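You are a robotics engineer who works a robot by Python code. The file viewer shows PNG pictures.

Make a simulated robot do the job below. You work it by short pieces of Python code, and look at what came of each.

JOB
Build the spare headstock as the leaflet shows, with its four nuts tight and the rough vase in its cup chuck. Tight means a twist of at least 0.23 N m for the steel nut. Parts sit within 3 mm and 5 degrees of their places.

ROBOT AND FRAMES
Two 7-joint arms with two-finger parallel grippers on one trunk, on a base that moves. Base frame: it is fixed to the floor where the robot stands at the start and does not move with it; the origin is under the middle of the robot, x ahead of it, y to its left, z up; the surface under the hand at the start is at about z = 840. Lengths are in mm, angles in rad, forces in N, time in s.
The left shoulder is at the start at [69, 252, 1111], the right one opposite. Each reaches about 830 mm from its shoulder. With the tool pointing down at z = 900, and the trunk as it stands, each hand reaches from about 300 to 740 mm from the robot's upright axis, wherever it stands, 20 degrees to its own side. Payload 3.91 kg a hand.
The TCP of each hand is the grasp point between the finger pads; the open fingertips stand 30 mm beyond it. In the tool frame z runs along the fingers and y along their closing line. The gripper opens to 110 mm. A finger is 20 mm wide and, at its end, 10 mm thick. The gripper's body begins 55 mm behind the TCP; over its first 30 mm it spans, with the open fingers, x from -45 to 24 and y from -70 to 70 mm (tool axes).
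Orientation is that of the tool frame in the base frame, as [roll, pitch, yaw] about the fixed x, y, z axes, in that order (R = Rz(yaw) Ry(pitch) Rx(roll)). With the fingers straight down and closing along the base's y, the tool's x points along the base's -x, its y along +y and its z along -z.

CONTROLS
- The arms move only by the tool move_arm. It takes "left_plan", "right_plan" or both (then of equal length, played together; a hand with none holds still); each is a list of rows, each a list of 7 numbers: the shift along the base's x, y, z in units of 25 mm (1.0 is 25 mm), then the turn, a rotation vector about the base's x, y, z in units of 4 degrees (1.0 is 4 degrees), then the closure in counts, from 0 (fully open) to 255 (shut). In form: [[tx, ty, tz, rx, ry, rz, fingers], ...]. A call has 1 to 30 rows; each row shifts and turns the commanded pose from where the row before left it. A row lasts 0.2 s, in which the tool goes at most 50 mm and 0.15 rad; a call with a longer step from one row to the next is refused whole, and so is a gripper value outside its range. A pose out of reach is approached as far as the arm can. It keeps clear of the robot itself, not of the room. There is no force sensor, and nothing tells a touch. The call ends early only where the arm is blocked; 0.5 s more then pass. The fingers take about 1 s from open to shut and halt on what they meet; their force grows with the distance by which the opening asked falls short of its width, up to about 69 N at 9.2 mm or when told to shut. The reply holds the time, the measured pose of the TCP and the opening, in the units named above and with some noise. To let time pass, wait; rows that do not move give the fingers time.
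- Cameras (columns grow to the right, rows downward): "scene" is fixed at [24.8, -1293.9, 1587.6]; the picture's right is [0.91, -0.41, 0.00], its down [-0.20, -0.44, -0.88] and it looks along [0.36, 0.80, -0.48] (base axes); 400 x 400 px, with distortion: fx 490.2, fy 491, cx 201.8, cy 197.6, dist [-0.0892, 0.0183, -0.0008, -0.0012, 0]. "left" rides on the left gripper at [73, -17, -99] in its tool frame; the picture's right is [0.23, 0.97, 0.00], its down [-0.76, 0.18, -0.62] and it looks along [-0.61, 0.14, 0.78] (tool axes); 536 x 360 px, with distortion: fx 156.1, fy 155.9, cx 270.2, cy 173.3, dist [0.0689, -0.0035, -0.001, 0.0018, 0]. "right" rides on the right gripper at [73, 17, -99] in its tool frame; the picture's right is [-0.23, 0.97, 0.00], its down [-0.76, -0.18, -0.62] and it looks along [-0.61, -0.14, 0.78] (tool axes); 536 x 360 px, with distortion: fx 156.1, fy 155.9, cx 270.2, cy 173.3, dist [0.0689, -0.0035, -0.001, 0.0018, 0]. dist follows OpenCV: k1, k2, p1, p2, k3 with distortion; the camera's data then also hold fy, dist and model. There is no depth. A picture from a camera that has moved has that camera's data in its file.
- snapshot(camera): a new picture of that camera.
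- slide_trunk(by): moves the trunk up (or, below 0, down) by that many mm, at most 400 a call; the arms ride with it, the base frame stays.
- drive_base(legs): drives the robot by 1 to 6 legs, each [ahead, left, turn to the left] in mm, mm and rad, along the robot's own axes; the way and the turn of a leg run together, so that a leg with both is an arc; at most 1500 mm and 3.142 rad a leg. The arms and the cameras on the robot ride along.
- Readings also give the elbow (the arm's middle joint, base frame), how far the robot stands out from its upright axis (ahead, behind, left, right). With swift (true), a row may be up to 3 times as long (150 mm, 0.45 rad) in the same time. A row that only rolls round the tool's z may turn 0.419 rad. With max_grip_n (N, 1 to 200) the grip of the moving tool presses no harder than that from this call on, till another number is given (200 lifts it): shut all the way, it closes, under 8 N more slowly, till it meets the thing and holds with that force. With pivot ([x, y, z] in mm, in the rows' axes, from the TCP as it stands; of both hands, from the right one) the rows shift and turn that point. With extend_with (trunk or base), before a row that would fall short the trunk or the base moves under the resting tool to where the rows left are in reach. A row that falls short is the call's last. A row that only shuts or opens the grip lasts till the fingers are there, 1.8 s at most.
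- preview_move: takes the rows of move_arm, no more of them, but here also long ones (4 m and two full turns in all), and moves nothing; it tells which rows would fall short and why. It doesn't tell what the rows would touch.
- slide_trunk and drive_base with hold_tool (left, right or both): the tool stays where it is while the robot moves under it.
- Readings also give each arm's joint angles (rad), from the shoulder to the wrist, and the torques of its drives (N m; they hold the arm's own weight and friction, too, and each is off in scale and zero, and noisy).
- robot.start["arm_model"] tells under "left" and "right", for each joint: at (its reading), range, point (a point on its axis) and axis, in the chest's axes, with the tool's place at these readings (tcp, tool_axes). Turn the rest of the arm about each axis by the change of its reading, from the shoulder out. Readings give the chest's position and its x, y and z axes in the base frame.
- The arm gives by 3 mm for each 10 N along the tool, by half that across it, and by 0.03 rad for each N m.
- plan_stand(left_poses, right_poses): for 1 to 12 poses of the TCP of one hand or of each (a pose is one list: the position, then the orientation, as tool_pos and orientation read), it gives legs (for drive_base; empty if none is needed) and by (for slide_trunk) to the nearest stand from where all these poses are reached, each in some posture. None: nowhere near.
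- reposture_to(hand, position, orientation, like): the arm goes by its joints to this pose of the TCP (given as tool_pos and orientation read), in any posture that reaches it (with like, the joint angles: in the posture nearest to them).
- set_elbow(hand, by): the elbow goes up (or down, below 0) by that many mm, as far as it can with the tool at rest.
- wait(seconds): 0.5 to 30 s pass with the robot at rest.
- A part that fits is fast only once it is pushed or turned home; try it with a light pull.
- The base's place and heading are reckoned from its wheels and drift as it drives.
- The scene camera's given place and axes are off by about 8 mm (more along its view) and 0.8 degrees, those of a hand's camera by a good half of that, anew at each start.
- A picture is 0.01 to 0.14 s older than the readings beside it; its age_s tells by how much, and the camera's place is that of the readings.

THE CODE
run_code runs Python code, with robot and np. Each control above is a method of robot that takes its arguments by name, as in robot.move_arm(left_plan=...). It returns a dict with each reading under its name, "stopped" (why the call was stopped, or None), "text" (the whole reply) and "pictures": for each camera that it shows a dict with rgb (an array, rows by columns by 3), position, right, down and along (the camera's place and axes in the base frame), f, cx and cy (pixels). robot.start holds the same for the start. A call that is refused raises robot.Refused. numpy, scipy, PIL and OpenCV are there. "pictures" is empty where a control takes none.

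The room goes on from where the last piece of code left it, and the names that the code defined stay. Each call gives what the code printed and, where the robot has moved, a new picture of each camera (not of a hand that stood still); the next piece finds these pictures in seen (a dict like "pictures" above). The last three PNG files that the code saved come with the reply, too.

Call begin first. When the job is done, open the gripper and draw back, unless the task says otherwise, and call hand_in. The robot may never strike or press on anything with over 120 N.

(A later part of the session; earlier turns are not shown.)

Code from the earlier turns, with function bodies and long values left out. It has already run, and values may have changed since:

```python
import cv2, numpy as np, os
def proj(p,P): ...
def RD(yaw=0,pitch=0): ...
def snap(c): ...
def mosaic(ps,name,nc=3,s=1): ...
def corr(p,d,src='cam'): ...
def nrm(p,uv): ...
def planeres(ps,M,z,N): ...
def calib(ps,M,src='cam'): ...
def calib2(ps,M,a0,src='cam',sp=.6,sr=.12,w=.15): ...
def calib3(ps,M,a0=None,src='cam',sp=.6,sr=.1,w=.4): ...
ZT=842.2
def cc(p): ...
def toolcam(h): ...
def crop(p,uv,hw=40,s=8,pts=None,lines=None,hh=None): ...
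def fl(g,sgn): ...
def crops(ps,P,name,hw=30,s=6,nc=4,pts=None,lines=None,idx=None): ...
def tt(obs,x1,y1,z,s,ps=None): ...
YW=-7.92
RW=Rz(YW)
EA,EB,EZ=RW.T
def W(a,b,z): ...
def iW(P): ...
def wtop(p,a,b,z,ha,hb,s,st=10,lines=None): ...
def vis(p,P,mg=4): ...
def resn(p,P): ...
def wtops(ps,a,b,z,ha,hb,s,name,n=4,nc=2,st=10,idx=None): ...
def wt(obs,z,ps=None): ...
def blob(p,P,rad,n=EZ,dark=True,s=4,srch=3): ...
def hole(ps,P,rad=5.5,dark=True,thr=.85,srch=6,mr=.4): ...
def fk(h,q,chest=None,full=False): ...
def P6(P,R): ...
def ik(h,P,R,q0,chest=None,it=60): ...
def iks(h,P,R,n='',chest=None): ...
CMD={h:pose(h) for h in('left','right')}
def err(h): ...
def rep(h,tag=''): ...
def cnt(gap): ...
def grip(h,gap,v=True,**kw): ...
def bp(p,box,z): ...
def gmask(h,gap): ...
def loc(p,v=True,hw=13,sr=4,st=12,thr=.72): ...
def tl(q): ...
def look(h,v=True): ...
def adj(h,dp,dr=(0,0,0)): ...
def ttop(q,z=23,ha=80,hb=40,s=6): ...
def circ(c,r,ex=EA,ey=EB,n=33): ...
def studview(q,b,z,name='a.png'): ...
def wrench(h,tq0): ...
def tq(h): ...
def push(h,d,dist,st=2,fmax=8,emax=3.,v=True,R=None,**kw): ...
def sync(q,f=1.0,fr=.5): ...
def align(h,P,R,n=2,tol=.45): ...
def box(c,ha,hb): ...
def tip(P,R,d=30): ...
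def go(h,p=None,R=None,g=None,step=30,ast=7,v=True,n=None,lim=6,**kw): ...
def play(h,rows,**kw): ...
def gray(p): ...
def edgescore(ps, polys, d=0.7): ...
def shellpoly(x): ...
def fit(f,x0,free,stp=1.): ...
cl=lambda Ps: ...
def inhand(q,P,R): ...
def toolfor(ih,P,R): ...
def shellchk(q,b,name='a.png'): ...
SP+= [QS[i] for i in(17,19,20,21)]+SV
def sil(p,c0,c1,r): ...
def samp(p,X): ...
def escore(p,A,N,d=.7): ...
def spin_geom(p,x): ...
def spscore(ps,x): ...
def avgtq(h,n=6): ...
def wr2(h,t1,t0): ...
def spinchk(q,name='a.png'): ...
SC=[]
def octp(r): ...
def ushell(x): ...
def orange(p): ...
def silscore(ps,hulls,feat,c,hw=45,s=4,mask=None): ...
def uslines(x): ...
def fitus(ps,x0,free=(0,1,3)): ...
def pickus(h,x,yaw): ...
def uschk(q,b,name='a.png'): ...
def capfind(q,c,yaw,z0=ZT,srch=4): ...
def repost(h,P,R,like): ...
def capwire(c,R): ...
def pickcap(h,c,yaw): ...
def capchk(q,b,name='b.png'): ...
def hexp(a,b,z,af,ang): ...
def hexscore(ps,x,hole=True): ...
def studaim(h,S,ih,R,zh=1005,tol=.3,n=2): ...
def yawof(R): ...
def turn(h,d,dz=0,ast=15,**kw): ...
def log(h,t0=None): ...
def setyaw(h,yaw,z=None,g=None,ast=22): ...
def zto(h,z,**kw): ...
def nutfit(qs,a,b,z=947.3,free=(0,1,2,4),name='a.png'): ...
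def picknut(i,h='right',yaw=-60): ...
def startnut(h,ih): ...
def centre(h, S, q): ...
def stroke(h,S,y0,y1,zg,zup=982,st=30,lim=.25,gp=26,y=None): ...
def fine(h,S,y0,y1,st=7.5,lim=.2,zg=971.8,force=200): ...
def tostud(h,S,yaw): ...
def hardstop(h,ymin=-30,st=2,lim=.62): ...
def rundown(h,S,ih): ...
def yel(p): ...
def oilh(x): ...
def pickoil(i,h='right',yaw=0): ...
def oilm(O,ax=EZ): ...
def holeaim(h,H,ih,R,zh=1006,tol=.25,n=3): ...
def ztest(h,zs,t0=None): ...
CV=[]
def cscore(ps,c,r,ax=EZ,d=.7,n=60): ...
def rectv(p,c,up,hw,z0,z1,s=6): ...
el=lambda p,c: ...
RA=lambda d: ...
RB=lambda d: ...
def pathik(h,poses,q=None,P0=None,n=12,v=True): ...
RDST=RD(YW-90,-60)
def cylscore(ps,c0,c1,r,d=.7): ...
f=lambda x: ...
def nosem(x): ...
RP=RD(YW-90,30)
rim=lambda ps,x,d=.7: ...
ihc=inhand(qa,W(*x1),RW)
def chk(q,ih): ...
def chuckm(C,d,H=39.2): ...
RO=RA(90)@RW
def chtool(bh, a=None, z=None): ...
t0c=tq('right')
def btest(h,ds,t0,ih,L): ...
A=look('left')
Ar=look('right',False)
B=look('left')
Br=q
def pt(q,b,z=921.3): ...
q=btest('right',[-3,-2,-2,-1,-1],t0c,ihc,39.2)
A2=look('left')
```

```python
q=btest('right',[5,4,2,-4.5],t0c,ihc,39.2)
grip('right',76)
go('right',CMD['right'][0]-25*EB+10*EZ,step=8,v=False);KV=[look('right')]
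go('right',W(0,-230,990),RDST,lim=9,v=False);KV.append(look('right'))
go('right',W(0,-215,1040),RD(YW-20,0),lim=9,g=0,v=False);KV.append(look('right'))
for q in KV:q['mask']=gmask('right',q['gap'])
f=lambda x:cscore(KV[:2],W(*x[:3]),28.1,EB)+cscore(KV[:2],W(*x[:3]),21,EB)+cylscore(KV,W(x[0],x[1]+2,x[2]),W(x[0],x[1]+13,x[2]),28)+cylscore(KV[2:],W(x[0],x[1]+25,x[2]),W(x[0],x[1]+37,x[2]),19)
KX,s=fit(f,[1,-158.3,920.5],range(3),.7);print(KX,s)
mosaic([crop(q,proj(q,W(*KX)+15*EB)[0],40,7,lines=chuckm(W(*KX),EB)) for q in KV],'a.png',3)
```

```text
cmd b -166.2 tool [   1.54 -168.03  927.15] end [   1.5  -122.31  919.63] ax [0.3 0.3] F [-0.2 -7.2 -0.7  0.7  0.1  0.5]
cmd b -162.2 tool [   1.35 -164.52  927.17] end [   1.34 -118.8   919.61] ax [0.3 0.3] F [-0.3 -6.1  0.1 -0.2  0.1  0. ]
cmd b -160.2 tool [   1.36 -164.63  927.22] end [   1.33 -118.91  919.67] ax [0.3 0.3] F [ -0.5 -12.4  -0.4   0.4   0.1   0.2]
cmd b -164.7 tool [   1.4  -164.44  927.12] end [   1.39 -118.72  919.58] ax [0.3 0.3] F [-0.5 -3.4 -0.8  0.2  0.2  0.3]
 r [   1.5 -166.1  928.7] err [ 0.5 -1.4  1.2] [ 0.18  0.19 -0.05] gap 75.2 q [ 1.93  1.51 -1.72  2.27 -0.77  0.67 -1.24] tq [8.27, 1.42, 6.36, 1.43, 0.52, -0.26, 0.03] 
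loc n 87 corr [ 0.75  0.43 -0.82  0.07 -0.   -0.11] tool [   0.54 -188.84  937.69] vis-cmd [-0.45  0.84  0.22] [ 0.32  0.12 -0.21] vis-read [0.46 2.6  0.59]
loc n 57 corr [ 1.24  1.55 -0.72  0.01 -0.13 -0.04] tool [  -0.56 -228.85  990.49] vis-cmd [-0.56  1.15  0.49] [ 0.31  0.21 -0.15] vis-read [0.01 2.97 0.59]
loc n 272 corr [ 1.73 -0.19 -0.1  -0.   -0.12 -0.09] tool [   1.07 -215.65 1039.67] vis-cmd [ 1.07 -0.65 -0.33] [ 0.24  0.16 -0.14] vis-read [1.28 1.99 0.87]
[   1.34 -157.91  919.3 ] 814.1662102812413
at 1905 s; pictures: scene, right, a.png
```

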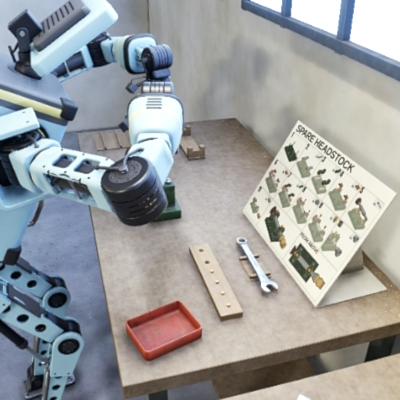

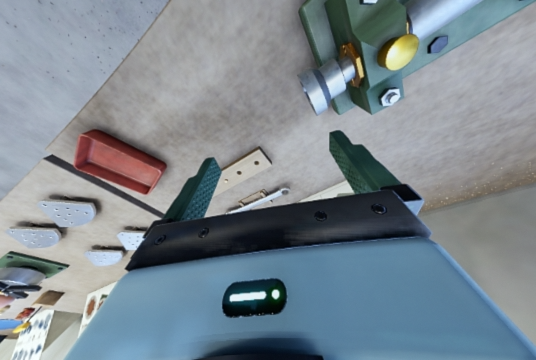

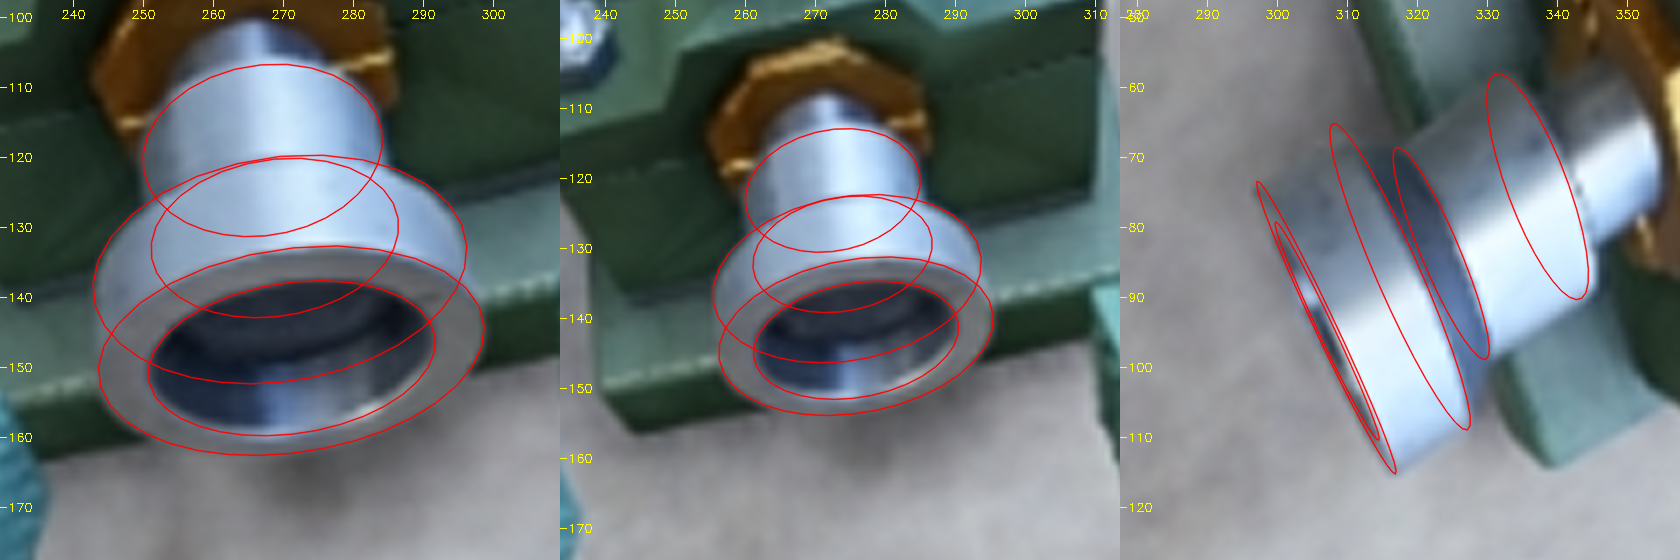

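```python
go('left',W(85,300,1080),RD(YW),lim=9,v=False);VV=[look('left')];sync(VV[0],1,.7)
go('left',W(95,365,1030),RD(YW),lim=9);VV.append(look('left'))
VV+=[A,B,CV[3],CV[4]]
for q in VV:q['mask']=gmask('left',q['gap'])
f=lambda x:cscore(VV,W(*x[:3]),x[3],d=x[4])
best=max((fit(f,[a,b,z,r,2.],range(4),2) for a in(92,98) for b in(362,368) for z in(940,950) for r in(24,28)),key=lambda t:t[1]);x=best[0];x[4]=.7
VX,s=fit(f,x,range(4),.7);print(VX,s)
mosaic([crop(q,proj(q,W(*VX[:3])-20*EZ)[0],45,6,lines=[circ(W(*VX[:3]),VX[3])]) for q in VV],'a.png',3)
```

```text
loc n 167 corr [ 0.05 -0.64  0.57 -0.06  0.01  0.02] tool [  86.08  299.32 1079.97] vis-cmd [ 1.08 -0.68 -0.03] [ 0.05  0.02 -0.3 ] vis-read [ 0.05  0.34 -1.13]
 l [  96.   365.8 1030.3] err [1.  0.8 0.3] [0.09 0.11 0.09] gap 109.4 q [ 2.27  0.85 -1.53  1.63 -1.43  1.75 -2.48] tq [17.45, -0.97, 8.42, -1.39, 0.17, -0.03, 0.19] 
loc n 180 corr [ 0.35 -0.55 -0.59  0.02  0.01 -0.03] tool [  94.83  364.97 1029.68] vis-cmd [-0.17 -0.03 -0.32] [-0.11  0.07  0.15] vis-read [-1.19 -0.72 -0.82]
[ 94.73 367.77 945.19  25.12   0.7 ] 1017.1947186754784
at 1909 s; pictures: scene, left, a.png
```

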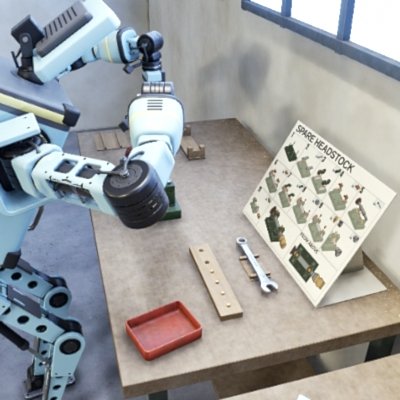

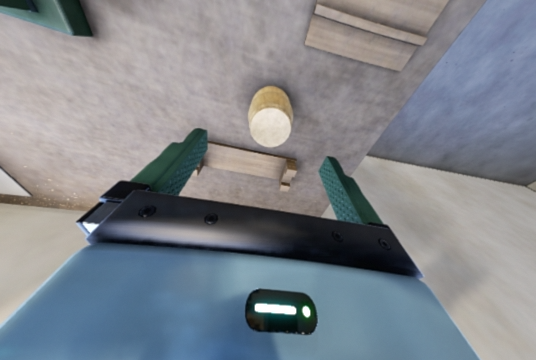

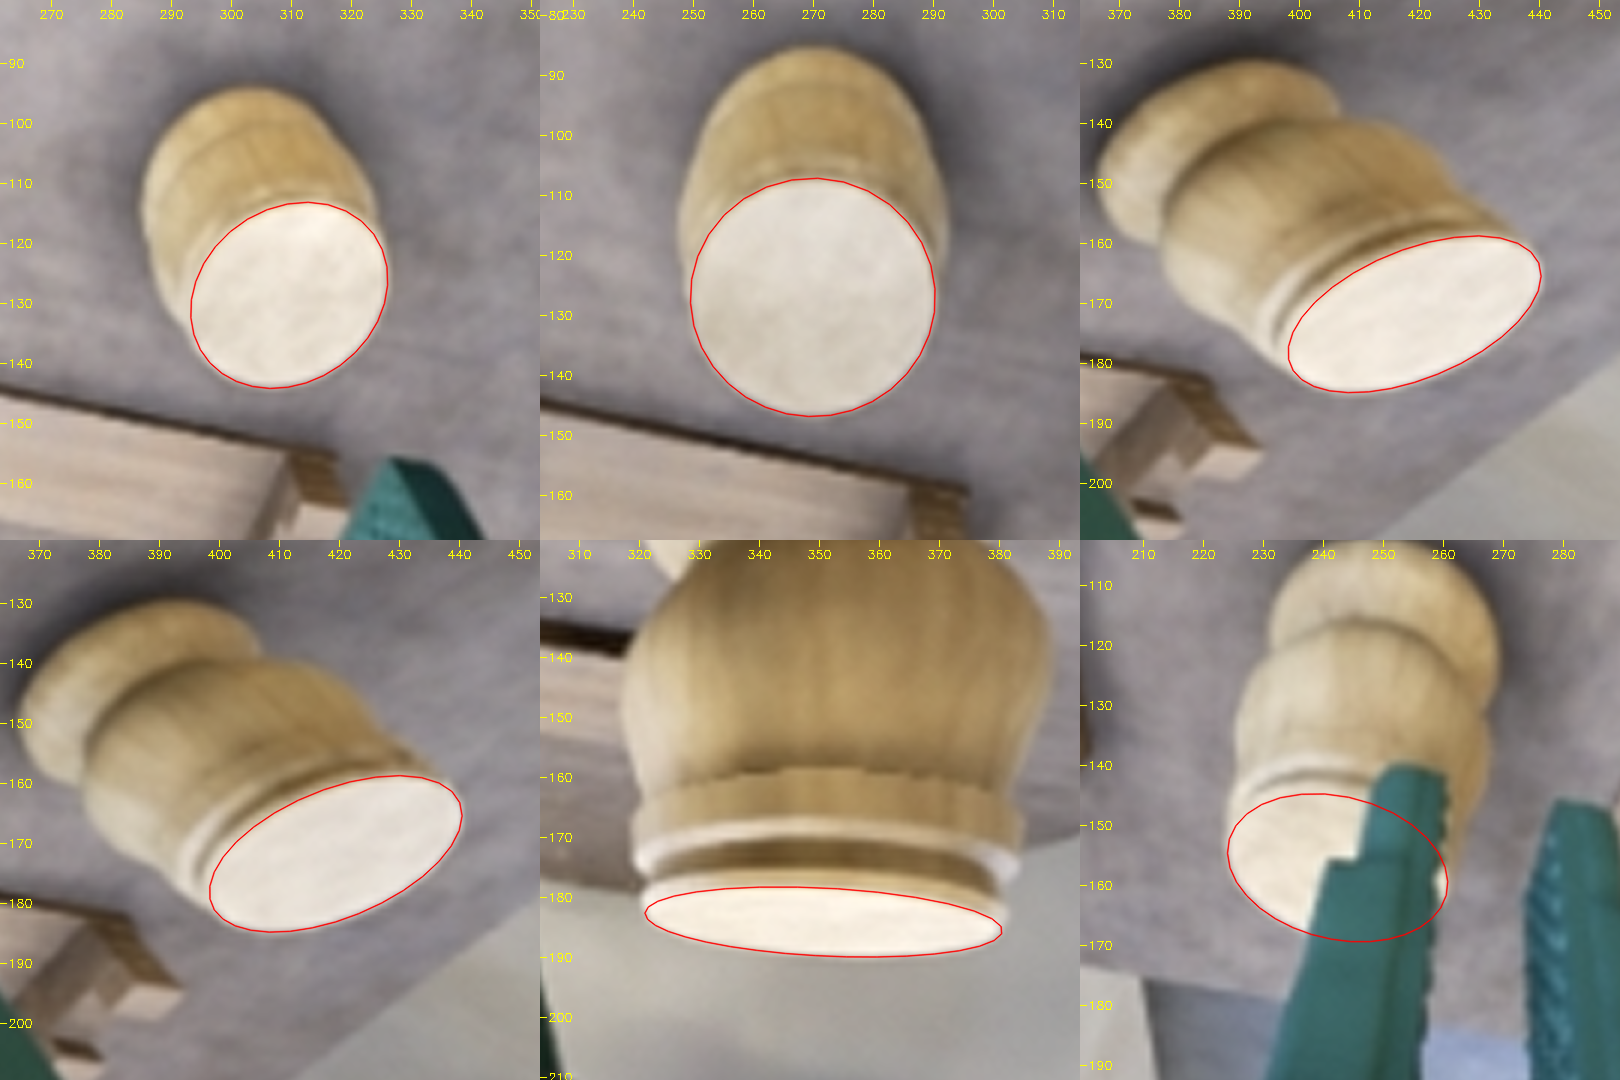

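```python
cV=W(VX[0],VX[1],ZT)
mosaic([rectv(q,cV,EZ,45,-10,115,7) for q in (CV[3],A)],'a.png',2)
```

```text
at 1909 s; pictures: a.png
```

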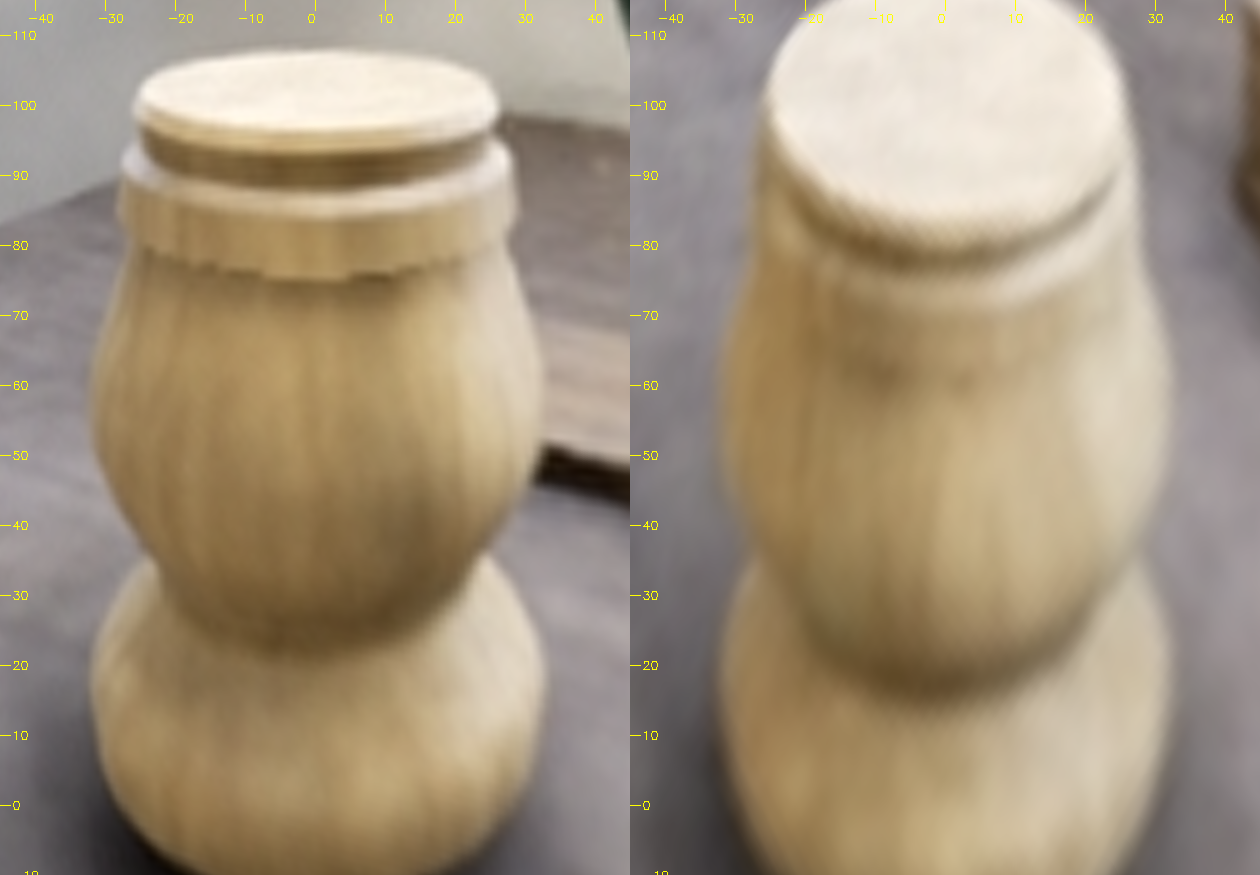

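```python
R=RD(YW);cT=W(*VX[:3])
go('left',g=cnt(80),v=False);sync(VV[1],1,.7)
P=cT-.8*EB;P[2]=990;q=align('left',P,R,1);q['mask']=gmask('left',q['gap'])
x,s=fit(lambda x:cscore([q],W(*x[:3]),x[3]),VX,[0,1],.7);print(x,s)
ok=push('left',-EZ,38,6.4,fmax=7,emax=3,v=False);assert ok
qa=look('left');qa['mask']=gmask('left',qa['gap']);x,s=fit(lambda x:cscore([qa],W(*x[:3]),x[3]),x,[0,1],.7);ihv=inhand(qa,W(*x[:3]),RW);print(ihv[0])
go('left',g=255,max_grip_n=45);t0=tq('left')
go('left',CMD['left'][0]+15*EZ,step=5);print(wrench('left',t0))
go('left',CMD['left'][0]+150*EZ,step=20);qb=look('left')
VP=[(0,25.2),(11,28),(20,28),(43,32),(85,32),(91,20),(103,20)]
def vasem(C,d,idx=range(7)):
    ex=np.cross([.2,.1,.9],d) if abs(d[2])<.8 else np.cross(EB,d);ex/=np.linalg.norm(ex);ey=np.cross(d,ex)
    return [circ(C+VP[i][0]*d,VP[i][1],ex,ey) for i in idx]
C,d=chk(qb,ihv)
mosaic([crop(qa,proj(qa,W(*x[:3])-20*EZ)[0],50,6,lines=vasem(W(*x[:3]),-EZ,(0,3,4))),crop(qb,proj(qb,C+20*d)[0],50,6,lines=vasem(C,d,(0,3,4)))],'a.png',2)
```

```text
loc n 162 corr [ 0.35 -0.54  0.1  -0.07 -0.02  0.1 ] tool [ 94.39 366.55 990.22] vis-cmd [-0.35 -0.42  0.22] [-0.05  0.05  0.16] vis-read [ 1.17 -1.17 -0.48]
loc n 162 corr [ 0.68 -0.63 -0.54 -0.16 -0.03 -0.08] tool [ 94.7  367.51 990.17] vis-cmd [-0.03  0.54  0.17] [-0.07  0.07 -0.35] vis-read [ 0.31 -0.48  0.57]
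[ 94.81 367.73 945.19  25.12   0.7 ] 327.61215903590016
loc n 141 corr [-0.15 -0.88 -0.44 -0.02  0.03  0.07] tool [ 94.8  366.53 952.26] vis-cmd [ 0.07 -0.43  0.26] [-0.05  0.07 -0.34] vis-read [-0.82 -1.32 -1.24]
[0.17 1.58 7.07]
 l [ 95.6 368.  953.6] err [0.9 1.  1.6] [-0.15  0.06 -0.42] gap 51.8 q [ 2.14  0.87 -1.58  1.68 -1.52  1.61 -2.48] tq [16.09, 0.14, 7.58, -0.51, 0.22, -0.04, 0.13] 
 l [ 93.5 368.8 966.6] err [-1.3  1.8 -0.4] [-0.15  0.06 -0.42] gap 51.8 q [ 2.16  0.87 -1.56  1.68 -1.51  1.64 -2.48] tq [18.17, -0.72, 8.81, -0.77, 0.18, 0.1, 0.08] 
[-2.16  0.79 -4.52 -0.27 -0.49  0.05]
 l [  93.4  367.8 1117. ] err [-1.3  0.9  0. ] [-0.15  0.17 -0.42] gap 51.8 q [ 2.44  0.79 -1.54  1.5  -1.32  1.88 -2.53] tq [18.8, -2.48, 8.27, -1.56, 0.14, 0.09, 0.11] 
loc n 79 corr [ 0.69  0.12  0.48 -0.01 -0.07  0.01] tool [  94.69  367.44 1117.16] vis-cmd [-0.04  0.48  0.16] [-0.04  0.09 -0.33] vis-read [ 1.27 -0.31  0.06]
at 1921 s; pictures: scene, left, a.png
```

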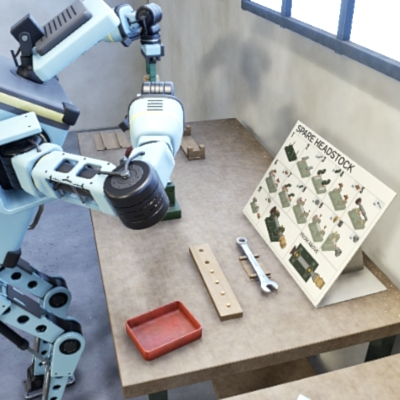

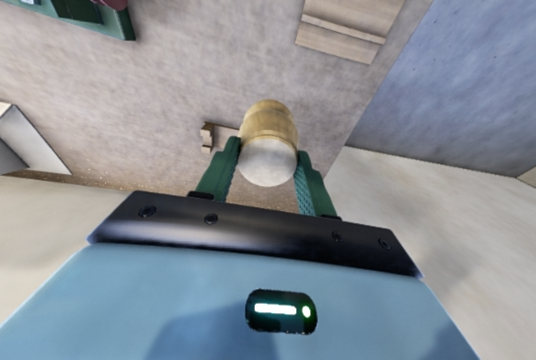

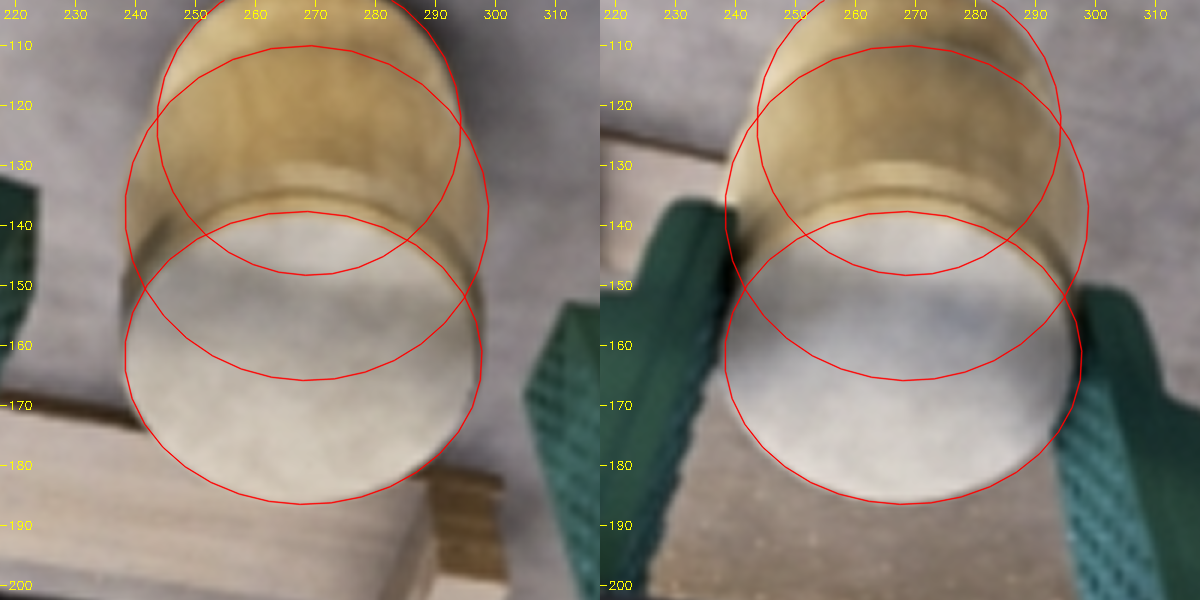

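```python
go('right',W(90,-220,1060),RD(YW-90),lim=9,v=False)
go('left',W(130,200,1130),RD(YW+50),lim=9,v=False)
go('left',W(140,50,1150),RD(YW+90),lim=9)
go('right',W(140,-60,1000),RD(YW-90,-80),lim=9)
qr=look('right');ql=look('left');C,d=chk(ql,ihv)
mosaic([rectv(qr,C+103*d,-d,45,-15,115,7)],'a.png',1)
```

```text
l [ 138.9   50.1 1149.9] err [-1.1  0.1 -0.1] [-0.   -0.32 -0.34] gap 51.8 q [ 2.58 -0.04 -1.68  0.97 -1.08  1.75 -0.69] tq [19.94, 4.65, 6.34, -3.69, 0.09, -0.12, 0.12] 
 r [141.6 -60.4 999.2] err [ 1.6 -0.4 -0.8] [ 0.16 -0.26  0.07] gap 109.6 q [ 1.48  0.97 -1.03  1.8  -0.67  0.75 -1.24] tq [14.53, 4.9, 7.45, 2.63, 0.62, -0.37, 0.12] 
loc n 85 corr [ 0.37  1.2   0.75  0.07 -0.01 -0.04] tool [ 141.43  -59.71 1000.5 ] vis-cmd [1.43 0.29 0.5 ] [ 0.12 -0.18  0.05] vis-read [0.06 2.84 0.6 ]
loc: few 1
at 1931 s; pictures: scene, right, left, a.png
```

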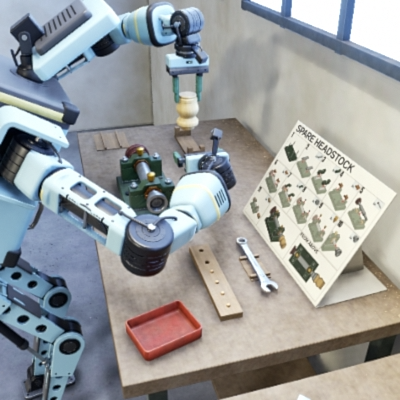

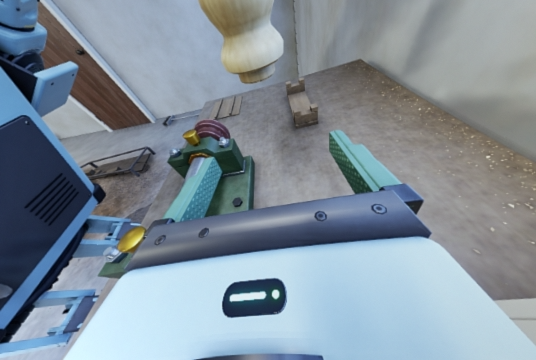

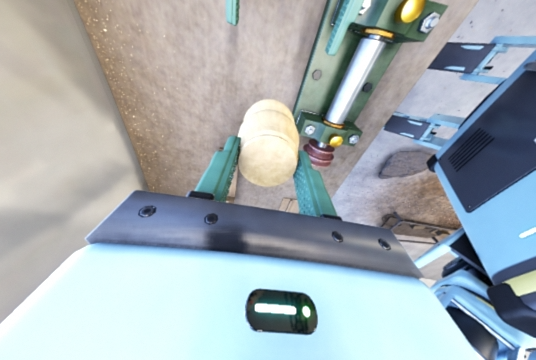

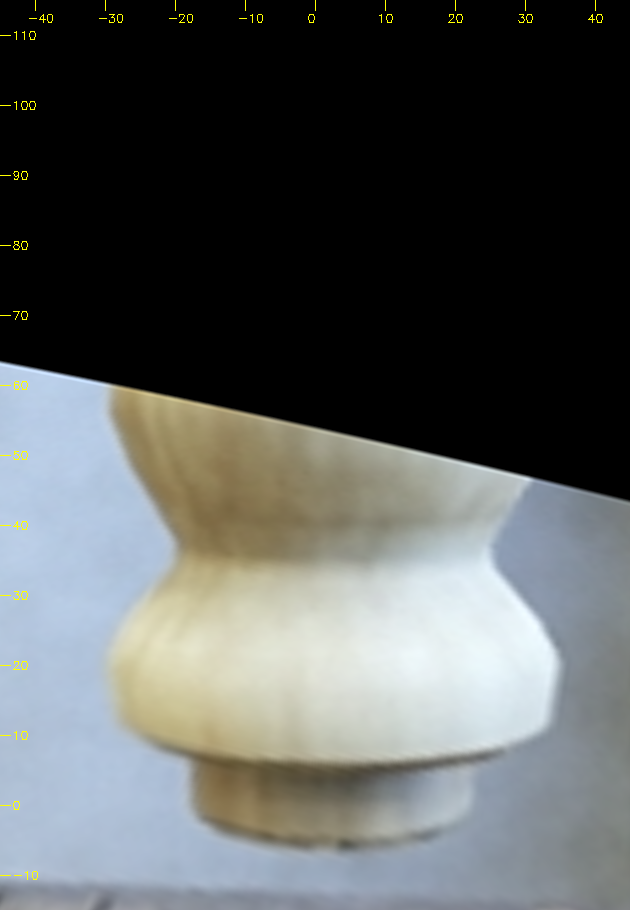

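```python
go('right',W(90,-220,1060),RD(YW-90),lim=9,v=False)
go('left',W(160,10,1040),RD(YW+90),lim=9);sync(look('left'),1,.8)
go('left',W(160,10,975),RD(YW+90),lim=9,v=False);sync(look('left'),1,.8)
go('left',W(160,10,959),RD(YW+90),lim=9,v=False)
ok=push('left',-EZ,9,1.5,fmax=5,emax=2.8);q=look('left')
```

```text
l [ 160.3    8.8 1037.8] err [ 0.3 -1.2 -2.2] [ 0.29  0.2  -0.34] gap 51.8 q [ 2.41 -0.14 -1.77  0.95 -1.16  1.58 -0.66] tq [21.27, 3.8, 6.76, -3.02, 0.13, -0.11, 0.19] 
loc n 60 corr [-0.62  0.76 -0.28  0.04  0.05  0.01] tool [ 159.26    9.57 1039.05] vis-cmd [-0.74 -0.43 -0.95] [ 0.23  0.13 -0.33] vis-read [ 0.25  1.51 -0.75]
loc n 48 corr [-0.64  1.32  0.37  0.07 -0.02  0.07] tool [160.47  11.1  975.24] vis-cmd [0.47 1.1  0.24] [ 0.19 -0.31  0.14] vis-read [ 0.53  1.8  -0.36]
  [160.   10.  957.5] err [ 0.  -0.5  0.3] [-0.2  0.3  0.2] F [0. 0. 0.] M [0. 0. 0.]
  [160.  10. 956.] err [-0.2  0.4  1. ] [-0.2  0.3  0.2] F [ 1.4 -0.8  0.1] M [ 0.19  0.25 -0.01]
  [160.   10.  954.5] err [0.2 0.2 0.8] [-0.2  0.3  0.2] F [-0.3  0.3 -2.1] M [-0.07 -0.24  0.03]
  [160.  10. 953.] err [ 0.3 -0.2  0.3] [-0.2  0.3  0.2] F [ 1.1 -0.7 -0.1] M [ 0.18  0.2  -0.06]
  [160.   10.  951.5] err [ 1.4 -0.4  0.6] [-0.2  0.3  0.2] F [-0.6  0.1  1.3] M [-0.04 -0.01 -0.08]
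  [160.  10. 950.] err [ 1.3 -0.4  2.1] [-0.2  0.3  0.2] F [-3.2  1.3  4.2] M [-0.15 -0.49  0.  ]
loc n 46 corr [ 0.32  1.3   0.71  0.07 -0.05  0.02] tool [160.57  10.84 951.91] vis-cmd [0.57 0.84 1.91] [-0.19  0.12  0.12] vis-read [-0.66  1.36 -0.19]
at 1941 s; pictures: scene, right, left
```

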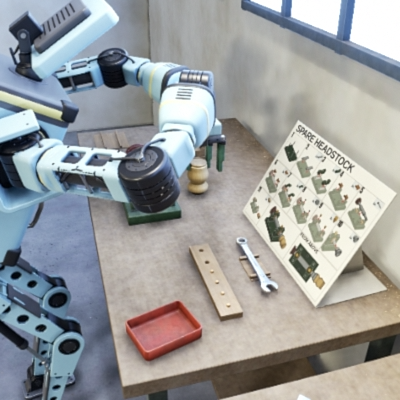

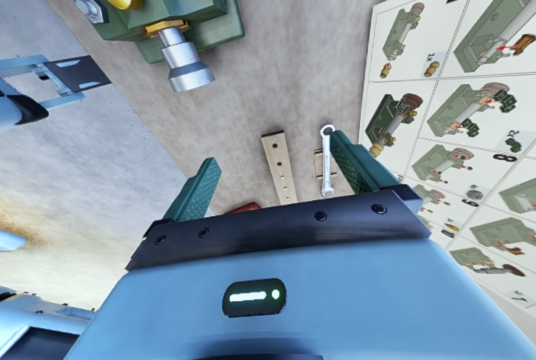

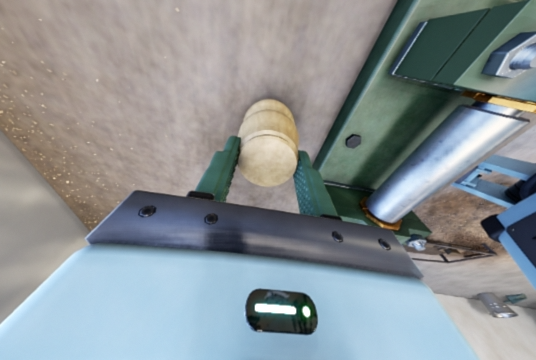

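```python
zto('left',951.3);grip('left',56);grip('left',80,v=False);zto('left',1000);q=look('left');VS=[q];zto('left',1080)
go('left',W(110,330,1100),RD(YW+20),lim=9,v=False)
c0=W(160,10.5,ZT+88.5)
pathik('right',[(W(120,-80,1080),RD(YW-90)),(W(160,30,1050),RP),(tip(c0,RP,23+55),RP),(tip(c0,RP,23),RP)])
go('right',W(120,-80,1080),RD(YW-90),lim=9,v=False,g=cnt(80))
go('right',W(160,30,1050),RP,lim=9);q=look('right');sync(q,1,.7);VS.append(q)
q=align('right',tip(c0,RP,23+55),RP,1);VS.append(q)
for q_ in VS:q_['mask']=gmask(q_['hand'],q_['gap'])
top=lambda ps,x,d=.7:cscore(ps,W(*x[:3]),25.1,d=d)
x,s=fit(lambda x:top(VS,x,2),[160,10.5,945.2],[0,1],1.5);x,s=fit(lambda x:top(VS,x),x,[0,1,2],.7);print(x,s)
mosaic([crop(q_,proj(q_,W(*x)-30*EZ)[0],50,6,lines=vasem(W(*x),-EZ,(0,3,4))) for q_ in VS],'a.png',3)
```

```text
l [160.1   9.5 951.8] err [ 0.1 -0.5  0.5] [-0.11  0.21  0.17] gap 55.7 q [ 2.27 -0.12 -1.85  1.03 -1.23  1.42 -0.62] tq [20.54, 1.85, 6.59, -2.81, 0.22, 0.04, 0.13] 
loc n 101 corr [-0.81  0.89  0.94  0.06  0.03  0.14] tool [ 160.51   10.25 1000.4 ] vis-cmd [0.51 0.25 0.4 ] [-0.18  0.28  0.22] vis-read [ 0.46  0.23 -0.6 ]
right [ 120.  -80. 1080.] [ 2.5   0.6  -1.67  1.69 -1.21  1.67 -0.34] err 0.0 marg 0.26 elbow [  -9. -357. 1228.]
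right [ 160.   30. 1050.] [ 2.53 -0.09 -2.05  1.02 -1.16  1.88 -0.51] err 0.0 marg 0.13 elbow [  -5. -134. 1243.]
right [160.  49. 998.] [ 2.42 -0.14 -2.03  0.98 -1.23  1.85 -0.47] err 0.0 marg 0.13 elbow [   3. -118. 1207.]
right [160.  22. 951.] [ 2.35 -0.04 -2.03  1.12 -1.31  1.78 -0.39] err 0.0 marg 0.17 elbow [  19. -148. 1187.]
 r [ 160.3   28.  1050.5] err [ 0.3 -2.   0.5] [ 0.03  0.43 -0.28] gap 79.8 q [ 2.5  -0.08 -2.    1.02 -1.2   1.91 -0.5 ] tq [20.3, 3.45, 4.86, -2.97, -0.36, 0.27, 0.19] 
loc n 36 corr [ 0.41 -0.55  0.28 -0.05 -0.04 -0.03] tool [ 159.83   28.45 1050.74] vis-cmd [-0.17 -1.55  0.74] [ 0.08  0.19 -0.09] vis-read [-0.47 -0.08  0.24]
loc n 54 corr [-1.01 -0.7   0.37 -0.05  0.04 -0.07] tool [160.21  49.5  998.01] vis-cmd [ 0.21 -0.   -0.24] [-0.11 -0.14 -0.17] vis-read [ 0.86 -0.41  0.71]
[159.08  10.06 944.88] 564.8205283472817
at 1957 s; pictures: scene, right, left, a.png
```

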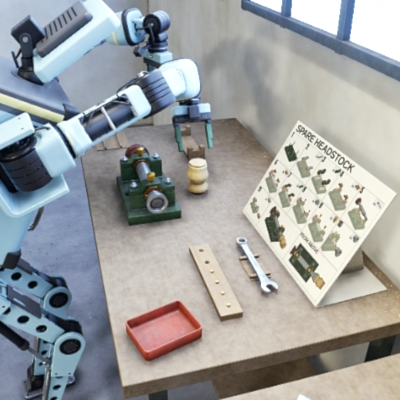

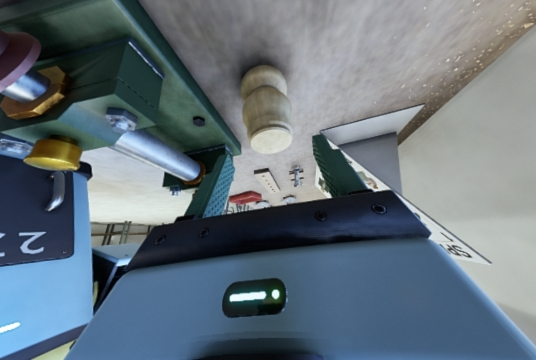

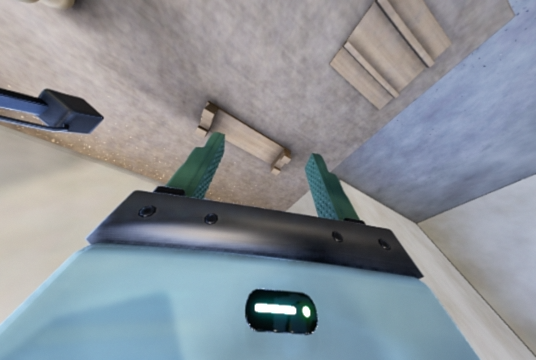

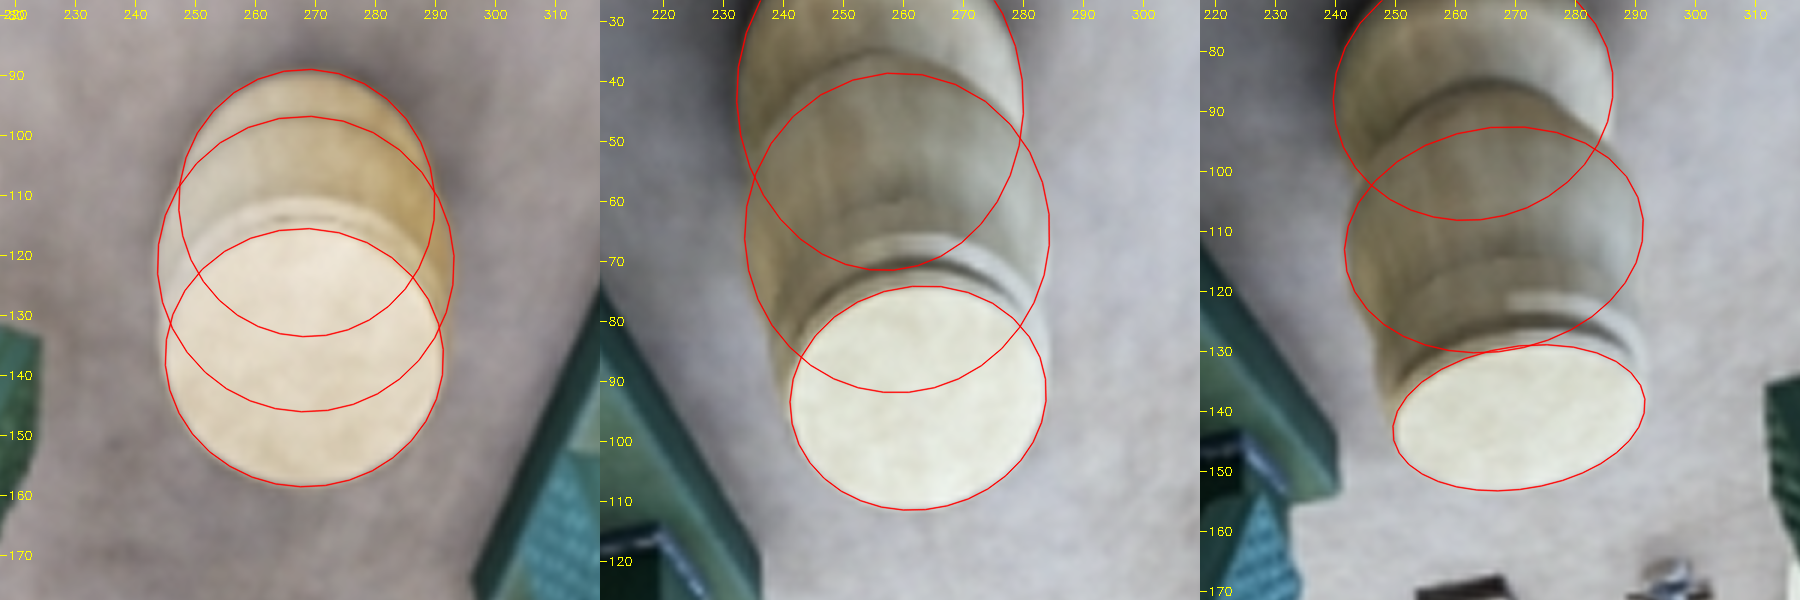

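```python
c0=W(x[0],x[1],ZT+89.5)
go('right',tip(c0,RP,23+25),RP,step=10,v=False);q=look('right');sync(q,.8)
go('right',tip(c0,RP,23+20),RP,step=10,v=False)
ok=push('right',RP[:,2],20,5,fmax=7,emax=3,v=False);assert ok
qa=look('right');qa['mask']=gmask('right',qa['gap'])
x1,s=fit(lambda x:top([qa],x),[x[0],x[1],945.1],[0,1],.7);print(x1,s)
ihv=inhand(qa,W(*x1),RW);print(ihv[0])
go('right',g=255,max_grip_n=200);t0=tq('right')
go('right',CMD['right'][0]+15*EZ,step=5);print(wrench('right',t0))
go('right',CMD['right'][0]+60*EZ,step=20);qb=look('right');qb['mask']=gmask('right',qb['gap'])
C,d=chk(qb,ihv)
mosaic([crop(qa,proj(qa,W(*x1)-45*EZ)[0],58,7,lines=vasem(W(*x1),-EZ,(0,3,4,6))),crop(qb,proj(qb,C+45*d)[0],58,7,lines=vasem(C,d,(0,3,4,6)))],'a.png',2)
```

```text
loc n 45 corr [-0.07 -2.33  0.16 -0.06  0.06 -0.03] tool [158.81  33.45 971.78] vis-cmd [-0.27 -0.61 -1.49] [-0.12 -0.32 -0.11] vis-read [-0.57 -0.2   0.58]
loc n 44 corr [-0.37 -0.73  0.38 -0.04  0.01 -0.03] tool [160.11  21.4  952.  ] vis-cmd [ 1.03 -0.16  0.38] [ 0.11  0.17 -0.16] vis-read [ 0.66 -0.95 -0.1 ]
[159.25  10.25 945.1 ] 146.4716082560954
[-6.22 -0.8  11.54]
 r [160.1  21.  951.7] err [ 1.1 -0.5  0.1] [ 0.15  0.08 -0.14] gap 51.2 q [ 2.36 -0.05 -2.06  1.12 -1.28  1.75 -0.4 ] tq [20.65, 2.19, 4.93, -2.95, -0.25, 0.36, 0.07] 
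 r [159.6  22.6 966.1] err [ 0.5  1.  -0.5] [ 0.26  0.18 -0.19] gap 51.2 q [ 2.38 -0.04 -2.05  1.12 -1.27  1.78 -0.41] tq [21.38, 2.15, 5.23, -3.32, -0.24, 0.57, 0.03] 
[-0.73 -0.71 -1.8   0.14 -0.21  0.08]
 r [ 159.9   20.9 1027.8] err [ 0.9 -0.7  1.2] [ 0.26  0.08 -0.14] gap 51.2 q [ 2.46 -0.04 -2.    1.08 -1.23  1.87 -0.46] tq [21.25, 2.63, 5.07, -3.26, -0.29, 0.56, 0.08] 
loc n 42 corr [ 0.18  0.28  0.24 -0.04  0.03 -0.01] tool [ 159.81   21.21 1027.  ] vis-cmd [ 0.74 -0.35  0.38] [ 0.07  0.04 -0.14] vis-read [-0.13  0.3  -0.7 ]
at 1966 s; pictures: scene, right, a.png
```

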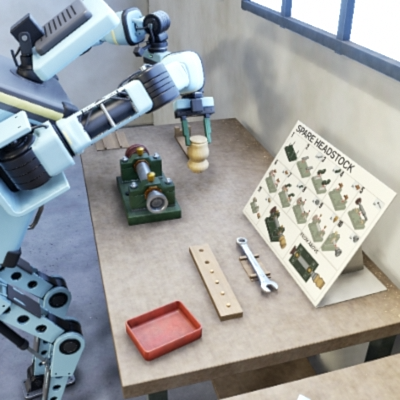

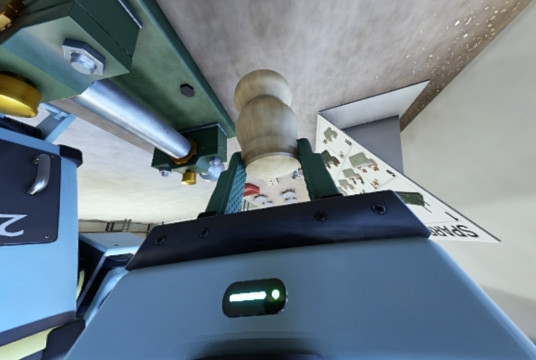

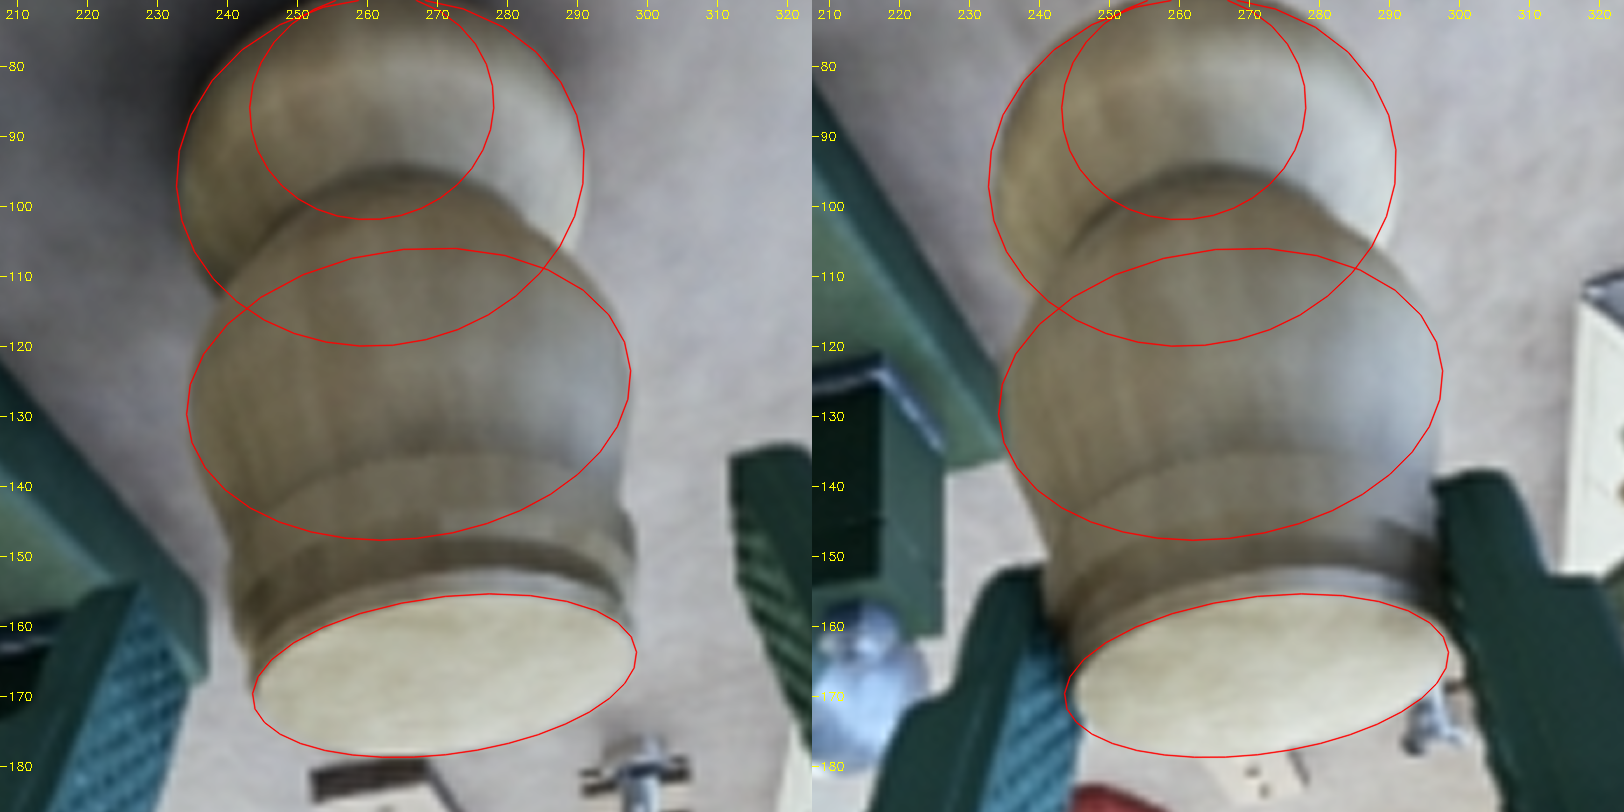

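```python
ihv[0][1]=-.3
def vtool(bh): return toolfor(ihv,W(KX[0],bh-103,919.5),RO)
P,R=vtool(-183);print(iW(P))
pathik('right',[(W(150,0,1100),RD(YW-90,20)),(W(80,-270,1090),RD(YW-90,-15)),(P+80*EZ,R),(P,R),vtool(-140)])
go('right',W(150,0,1100),RD(YW-90,20),lim=9,v=False)
go('right',W(80,-270,1090),RD(YW-90,-15),lim=9,v=False)
go('right',P+80*EZ,R,lim=9,ast=4);sync(look('right'),1,.7)
q=align('right',P,R,1);q['mask']=gmask('right',q['gap']);C,d=chk(q,ihv);print(iW(C+103*d),d@RW)
mosaic([crop(q,(265,110),55,6,hh=78,lines=(vasem(C,d,(0,3,4,6))+chuckm(W(*KX),EB)[:3])*k) for k in(0,1)],'a.png',2)
```

```text
[   1.69 -292.9   930.65]
right [ 150.   -0. 1100.] [ 2.62  0.11 -1.94  1.2  -1.12  1.83 -0.47] err 0.0 marg 0.17 elbow [  -8. -200. 1278.]
right [  80. -270. 1090.] [ 2.38  1.24 -1.44  1.91 -1.15  1.72 -0.66] err 0.0 marg 0.21 elbow [-128. -517. 1159.]
right [   2. -293. 1011.] [ 1.67  1.78 -1.26  2.09 -0.5   1.12 -1.43] err 0.0 marg 0.33 elbow [-285. -566. 1139.]
right [   2. -293.  931.] [ 1.4   1.73 -1.26  2.05 -0.47  0.99 -1.68] err 0.0 marg 0.43 elbow [-265. -564. 1137.]
right [   2. -250.  931.] [ 1.3   1.67 -1.15  2.13 -0.54  0.87 -1.57] err 0.0 marg 0.38 elbow [-248. -563. 1128.]
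 r [   1.  -293.2 1009.4] err [-0.7 -0.3 -1.2] [ 0.51 -0.05 -0.03] gap 51.1 q [ 2.43  1.78 -1.87  2.09 -0.62  1.23 -1.28] tq [5.93, -4.91, 7.38, 0.14, 1.11, -0.35, 0.04] 
loc n 29 corr [ 1.31  1.3  -0.16  0.06 -0.14  0.04] tool [   2.09 -291.   1010.47] vis-cmd [ 0.4   1.9  -0.17] [ 0.47 -0.01  0.12] vis-read [0.87 2.26 1.27]
loc n 122 corr [ 1.4   0.55  0.33  0.08 -0.05 -0.14] tool [   2.51 -292.73  931.82] vis-cmd [0.82 0.17 1.17] [-0.26 -0.01  0.13] vis-read [0.39 1.92 1.22]
loc n 99 corr [ 1.04  1.94  0.95  0.03 -0.11  0.03] tool [   1.91 -292.76  930.38] vis-cmd [ 0.21  0.14 -0.26] [ 0.04 -0.1   0.13] vis-read [0.85 2.95 2.38]
[   1.33 -182.85  919.33] [-0.  1.  0.]
at 1976 s; pictures: scene, right, a.png
```

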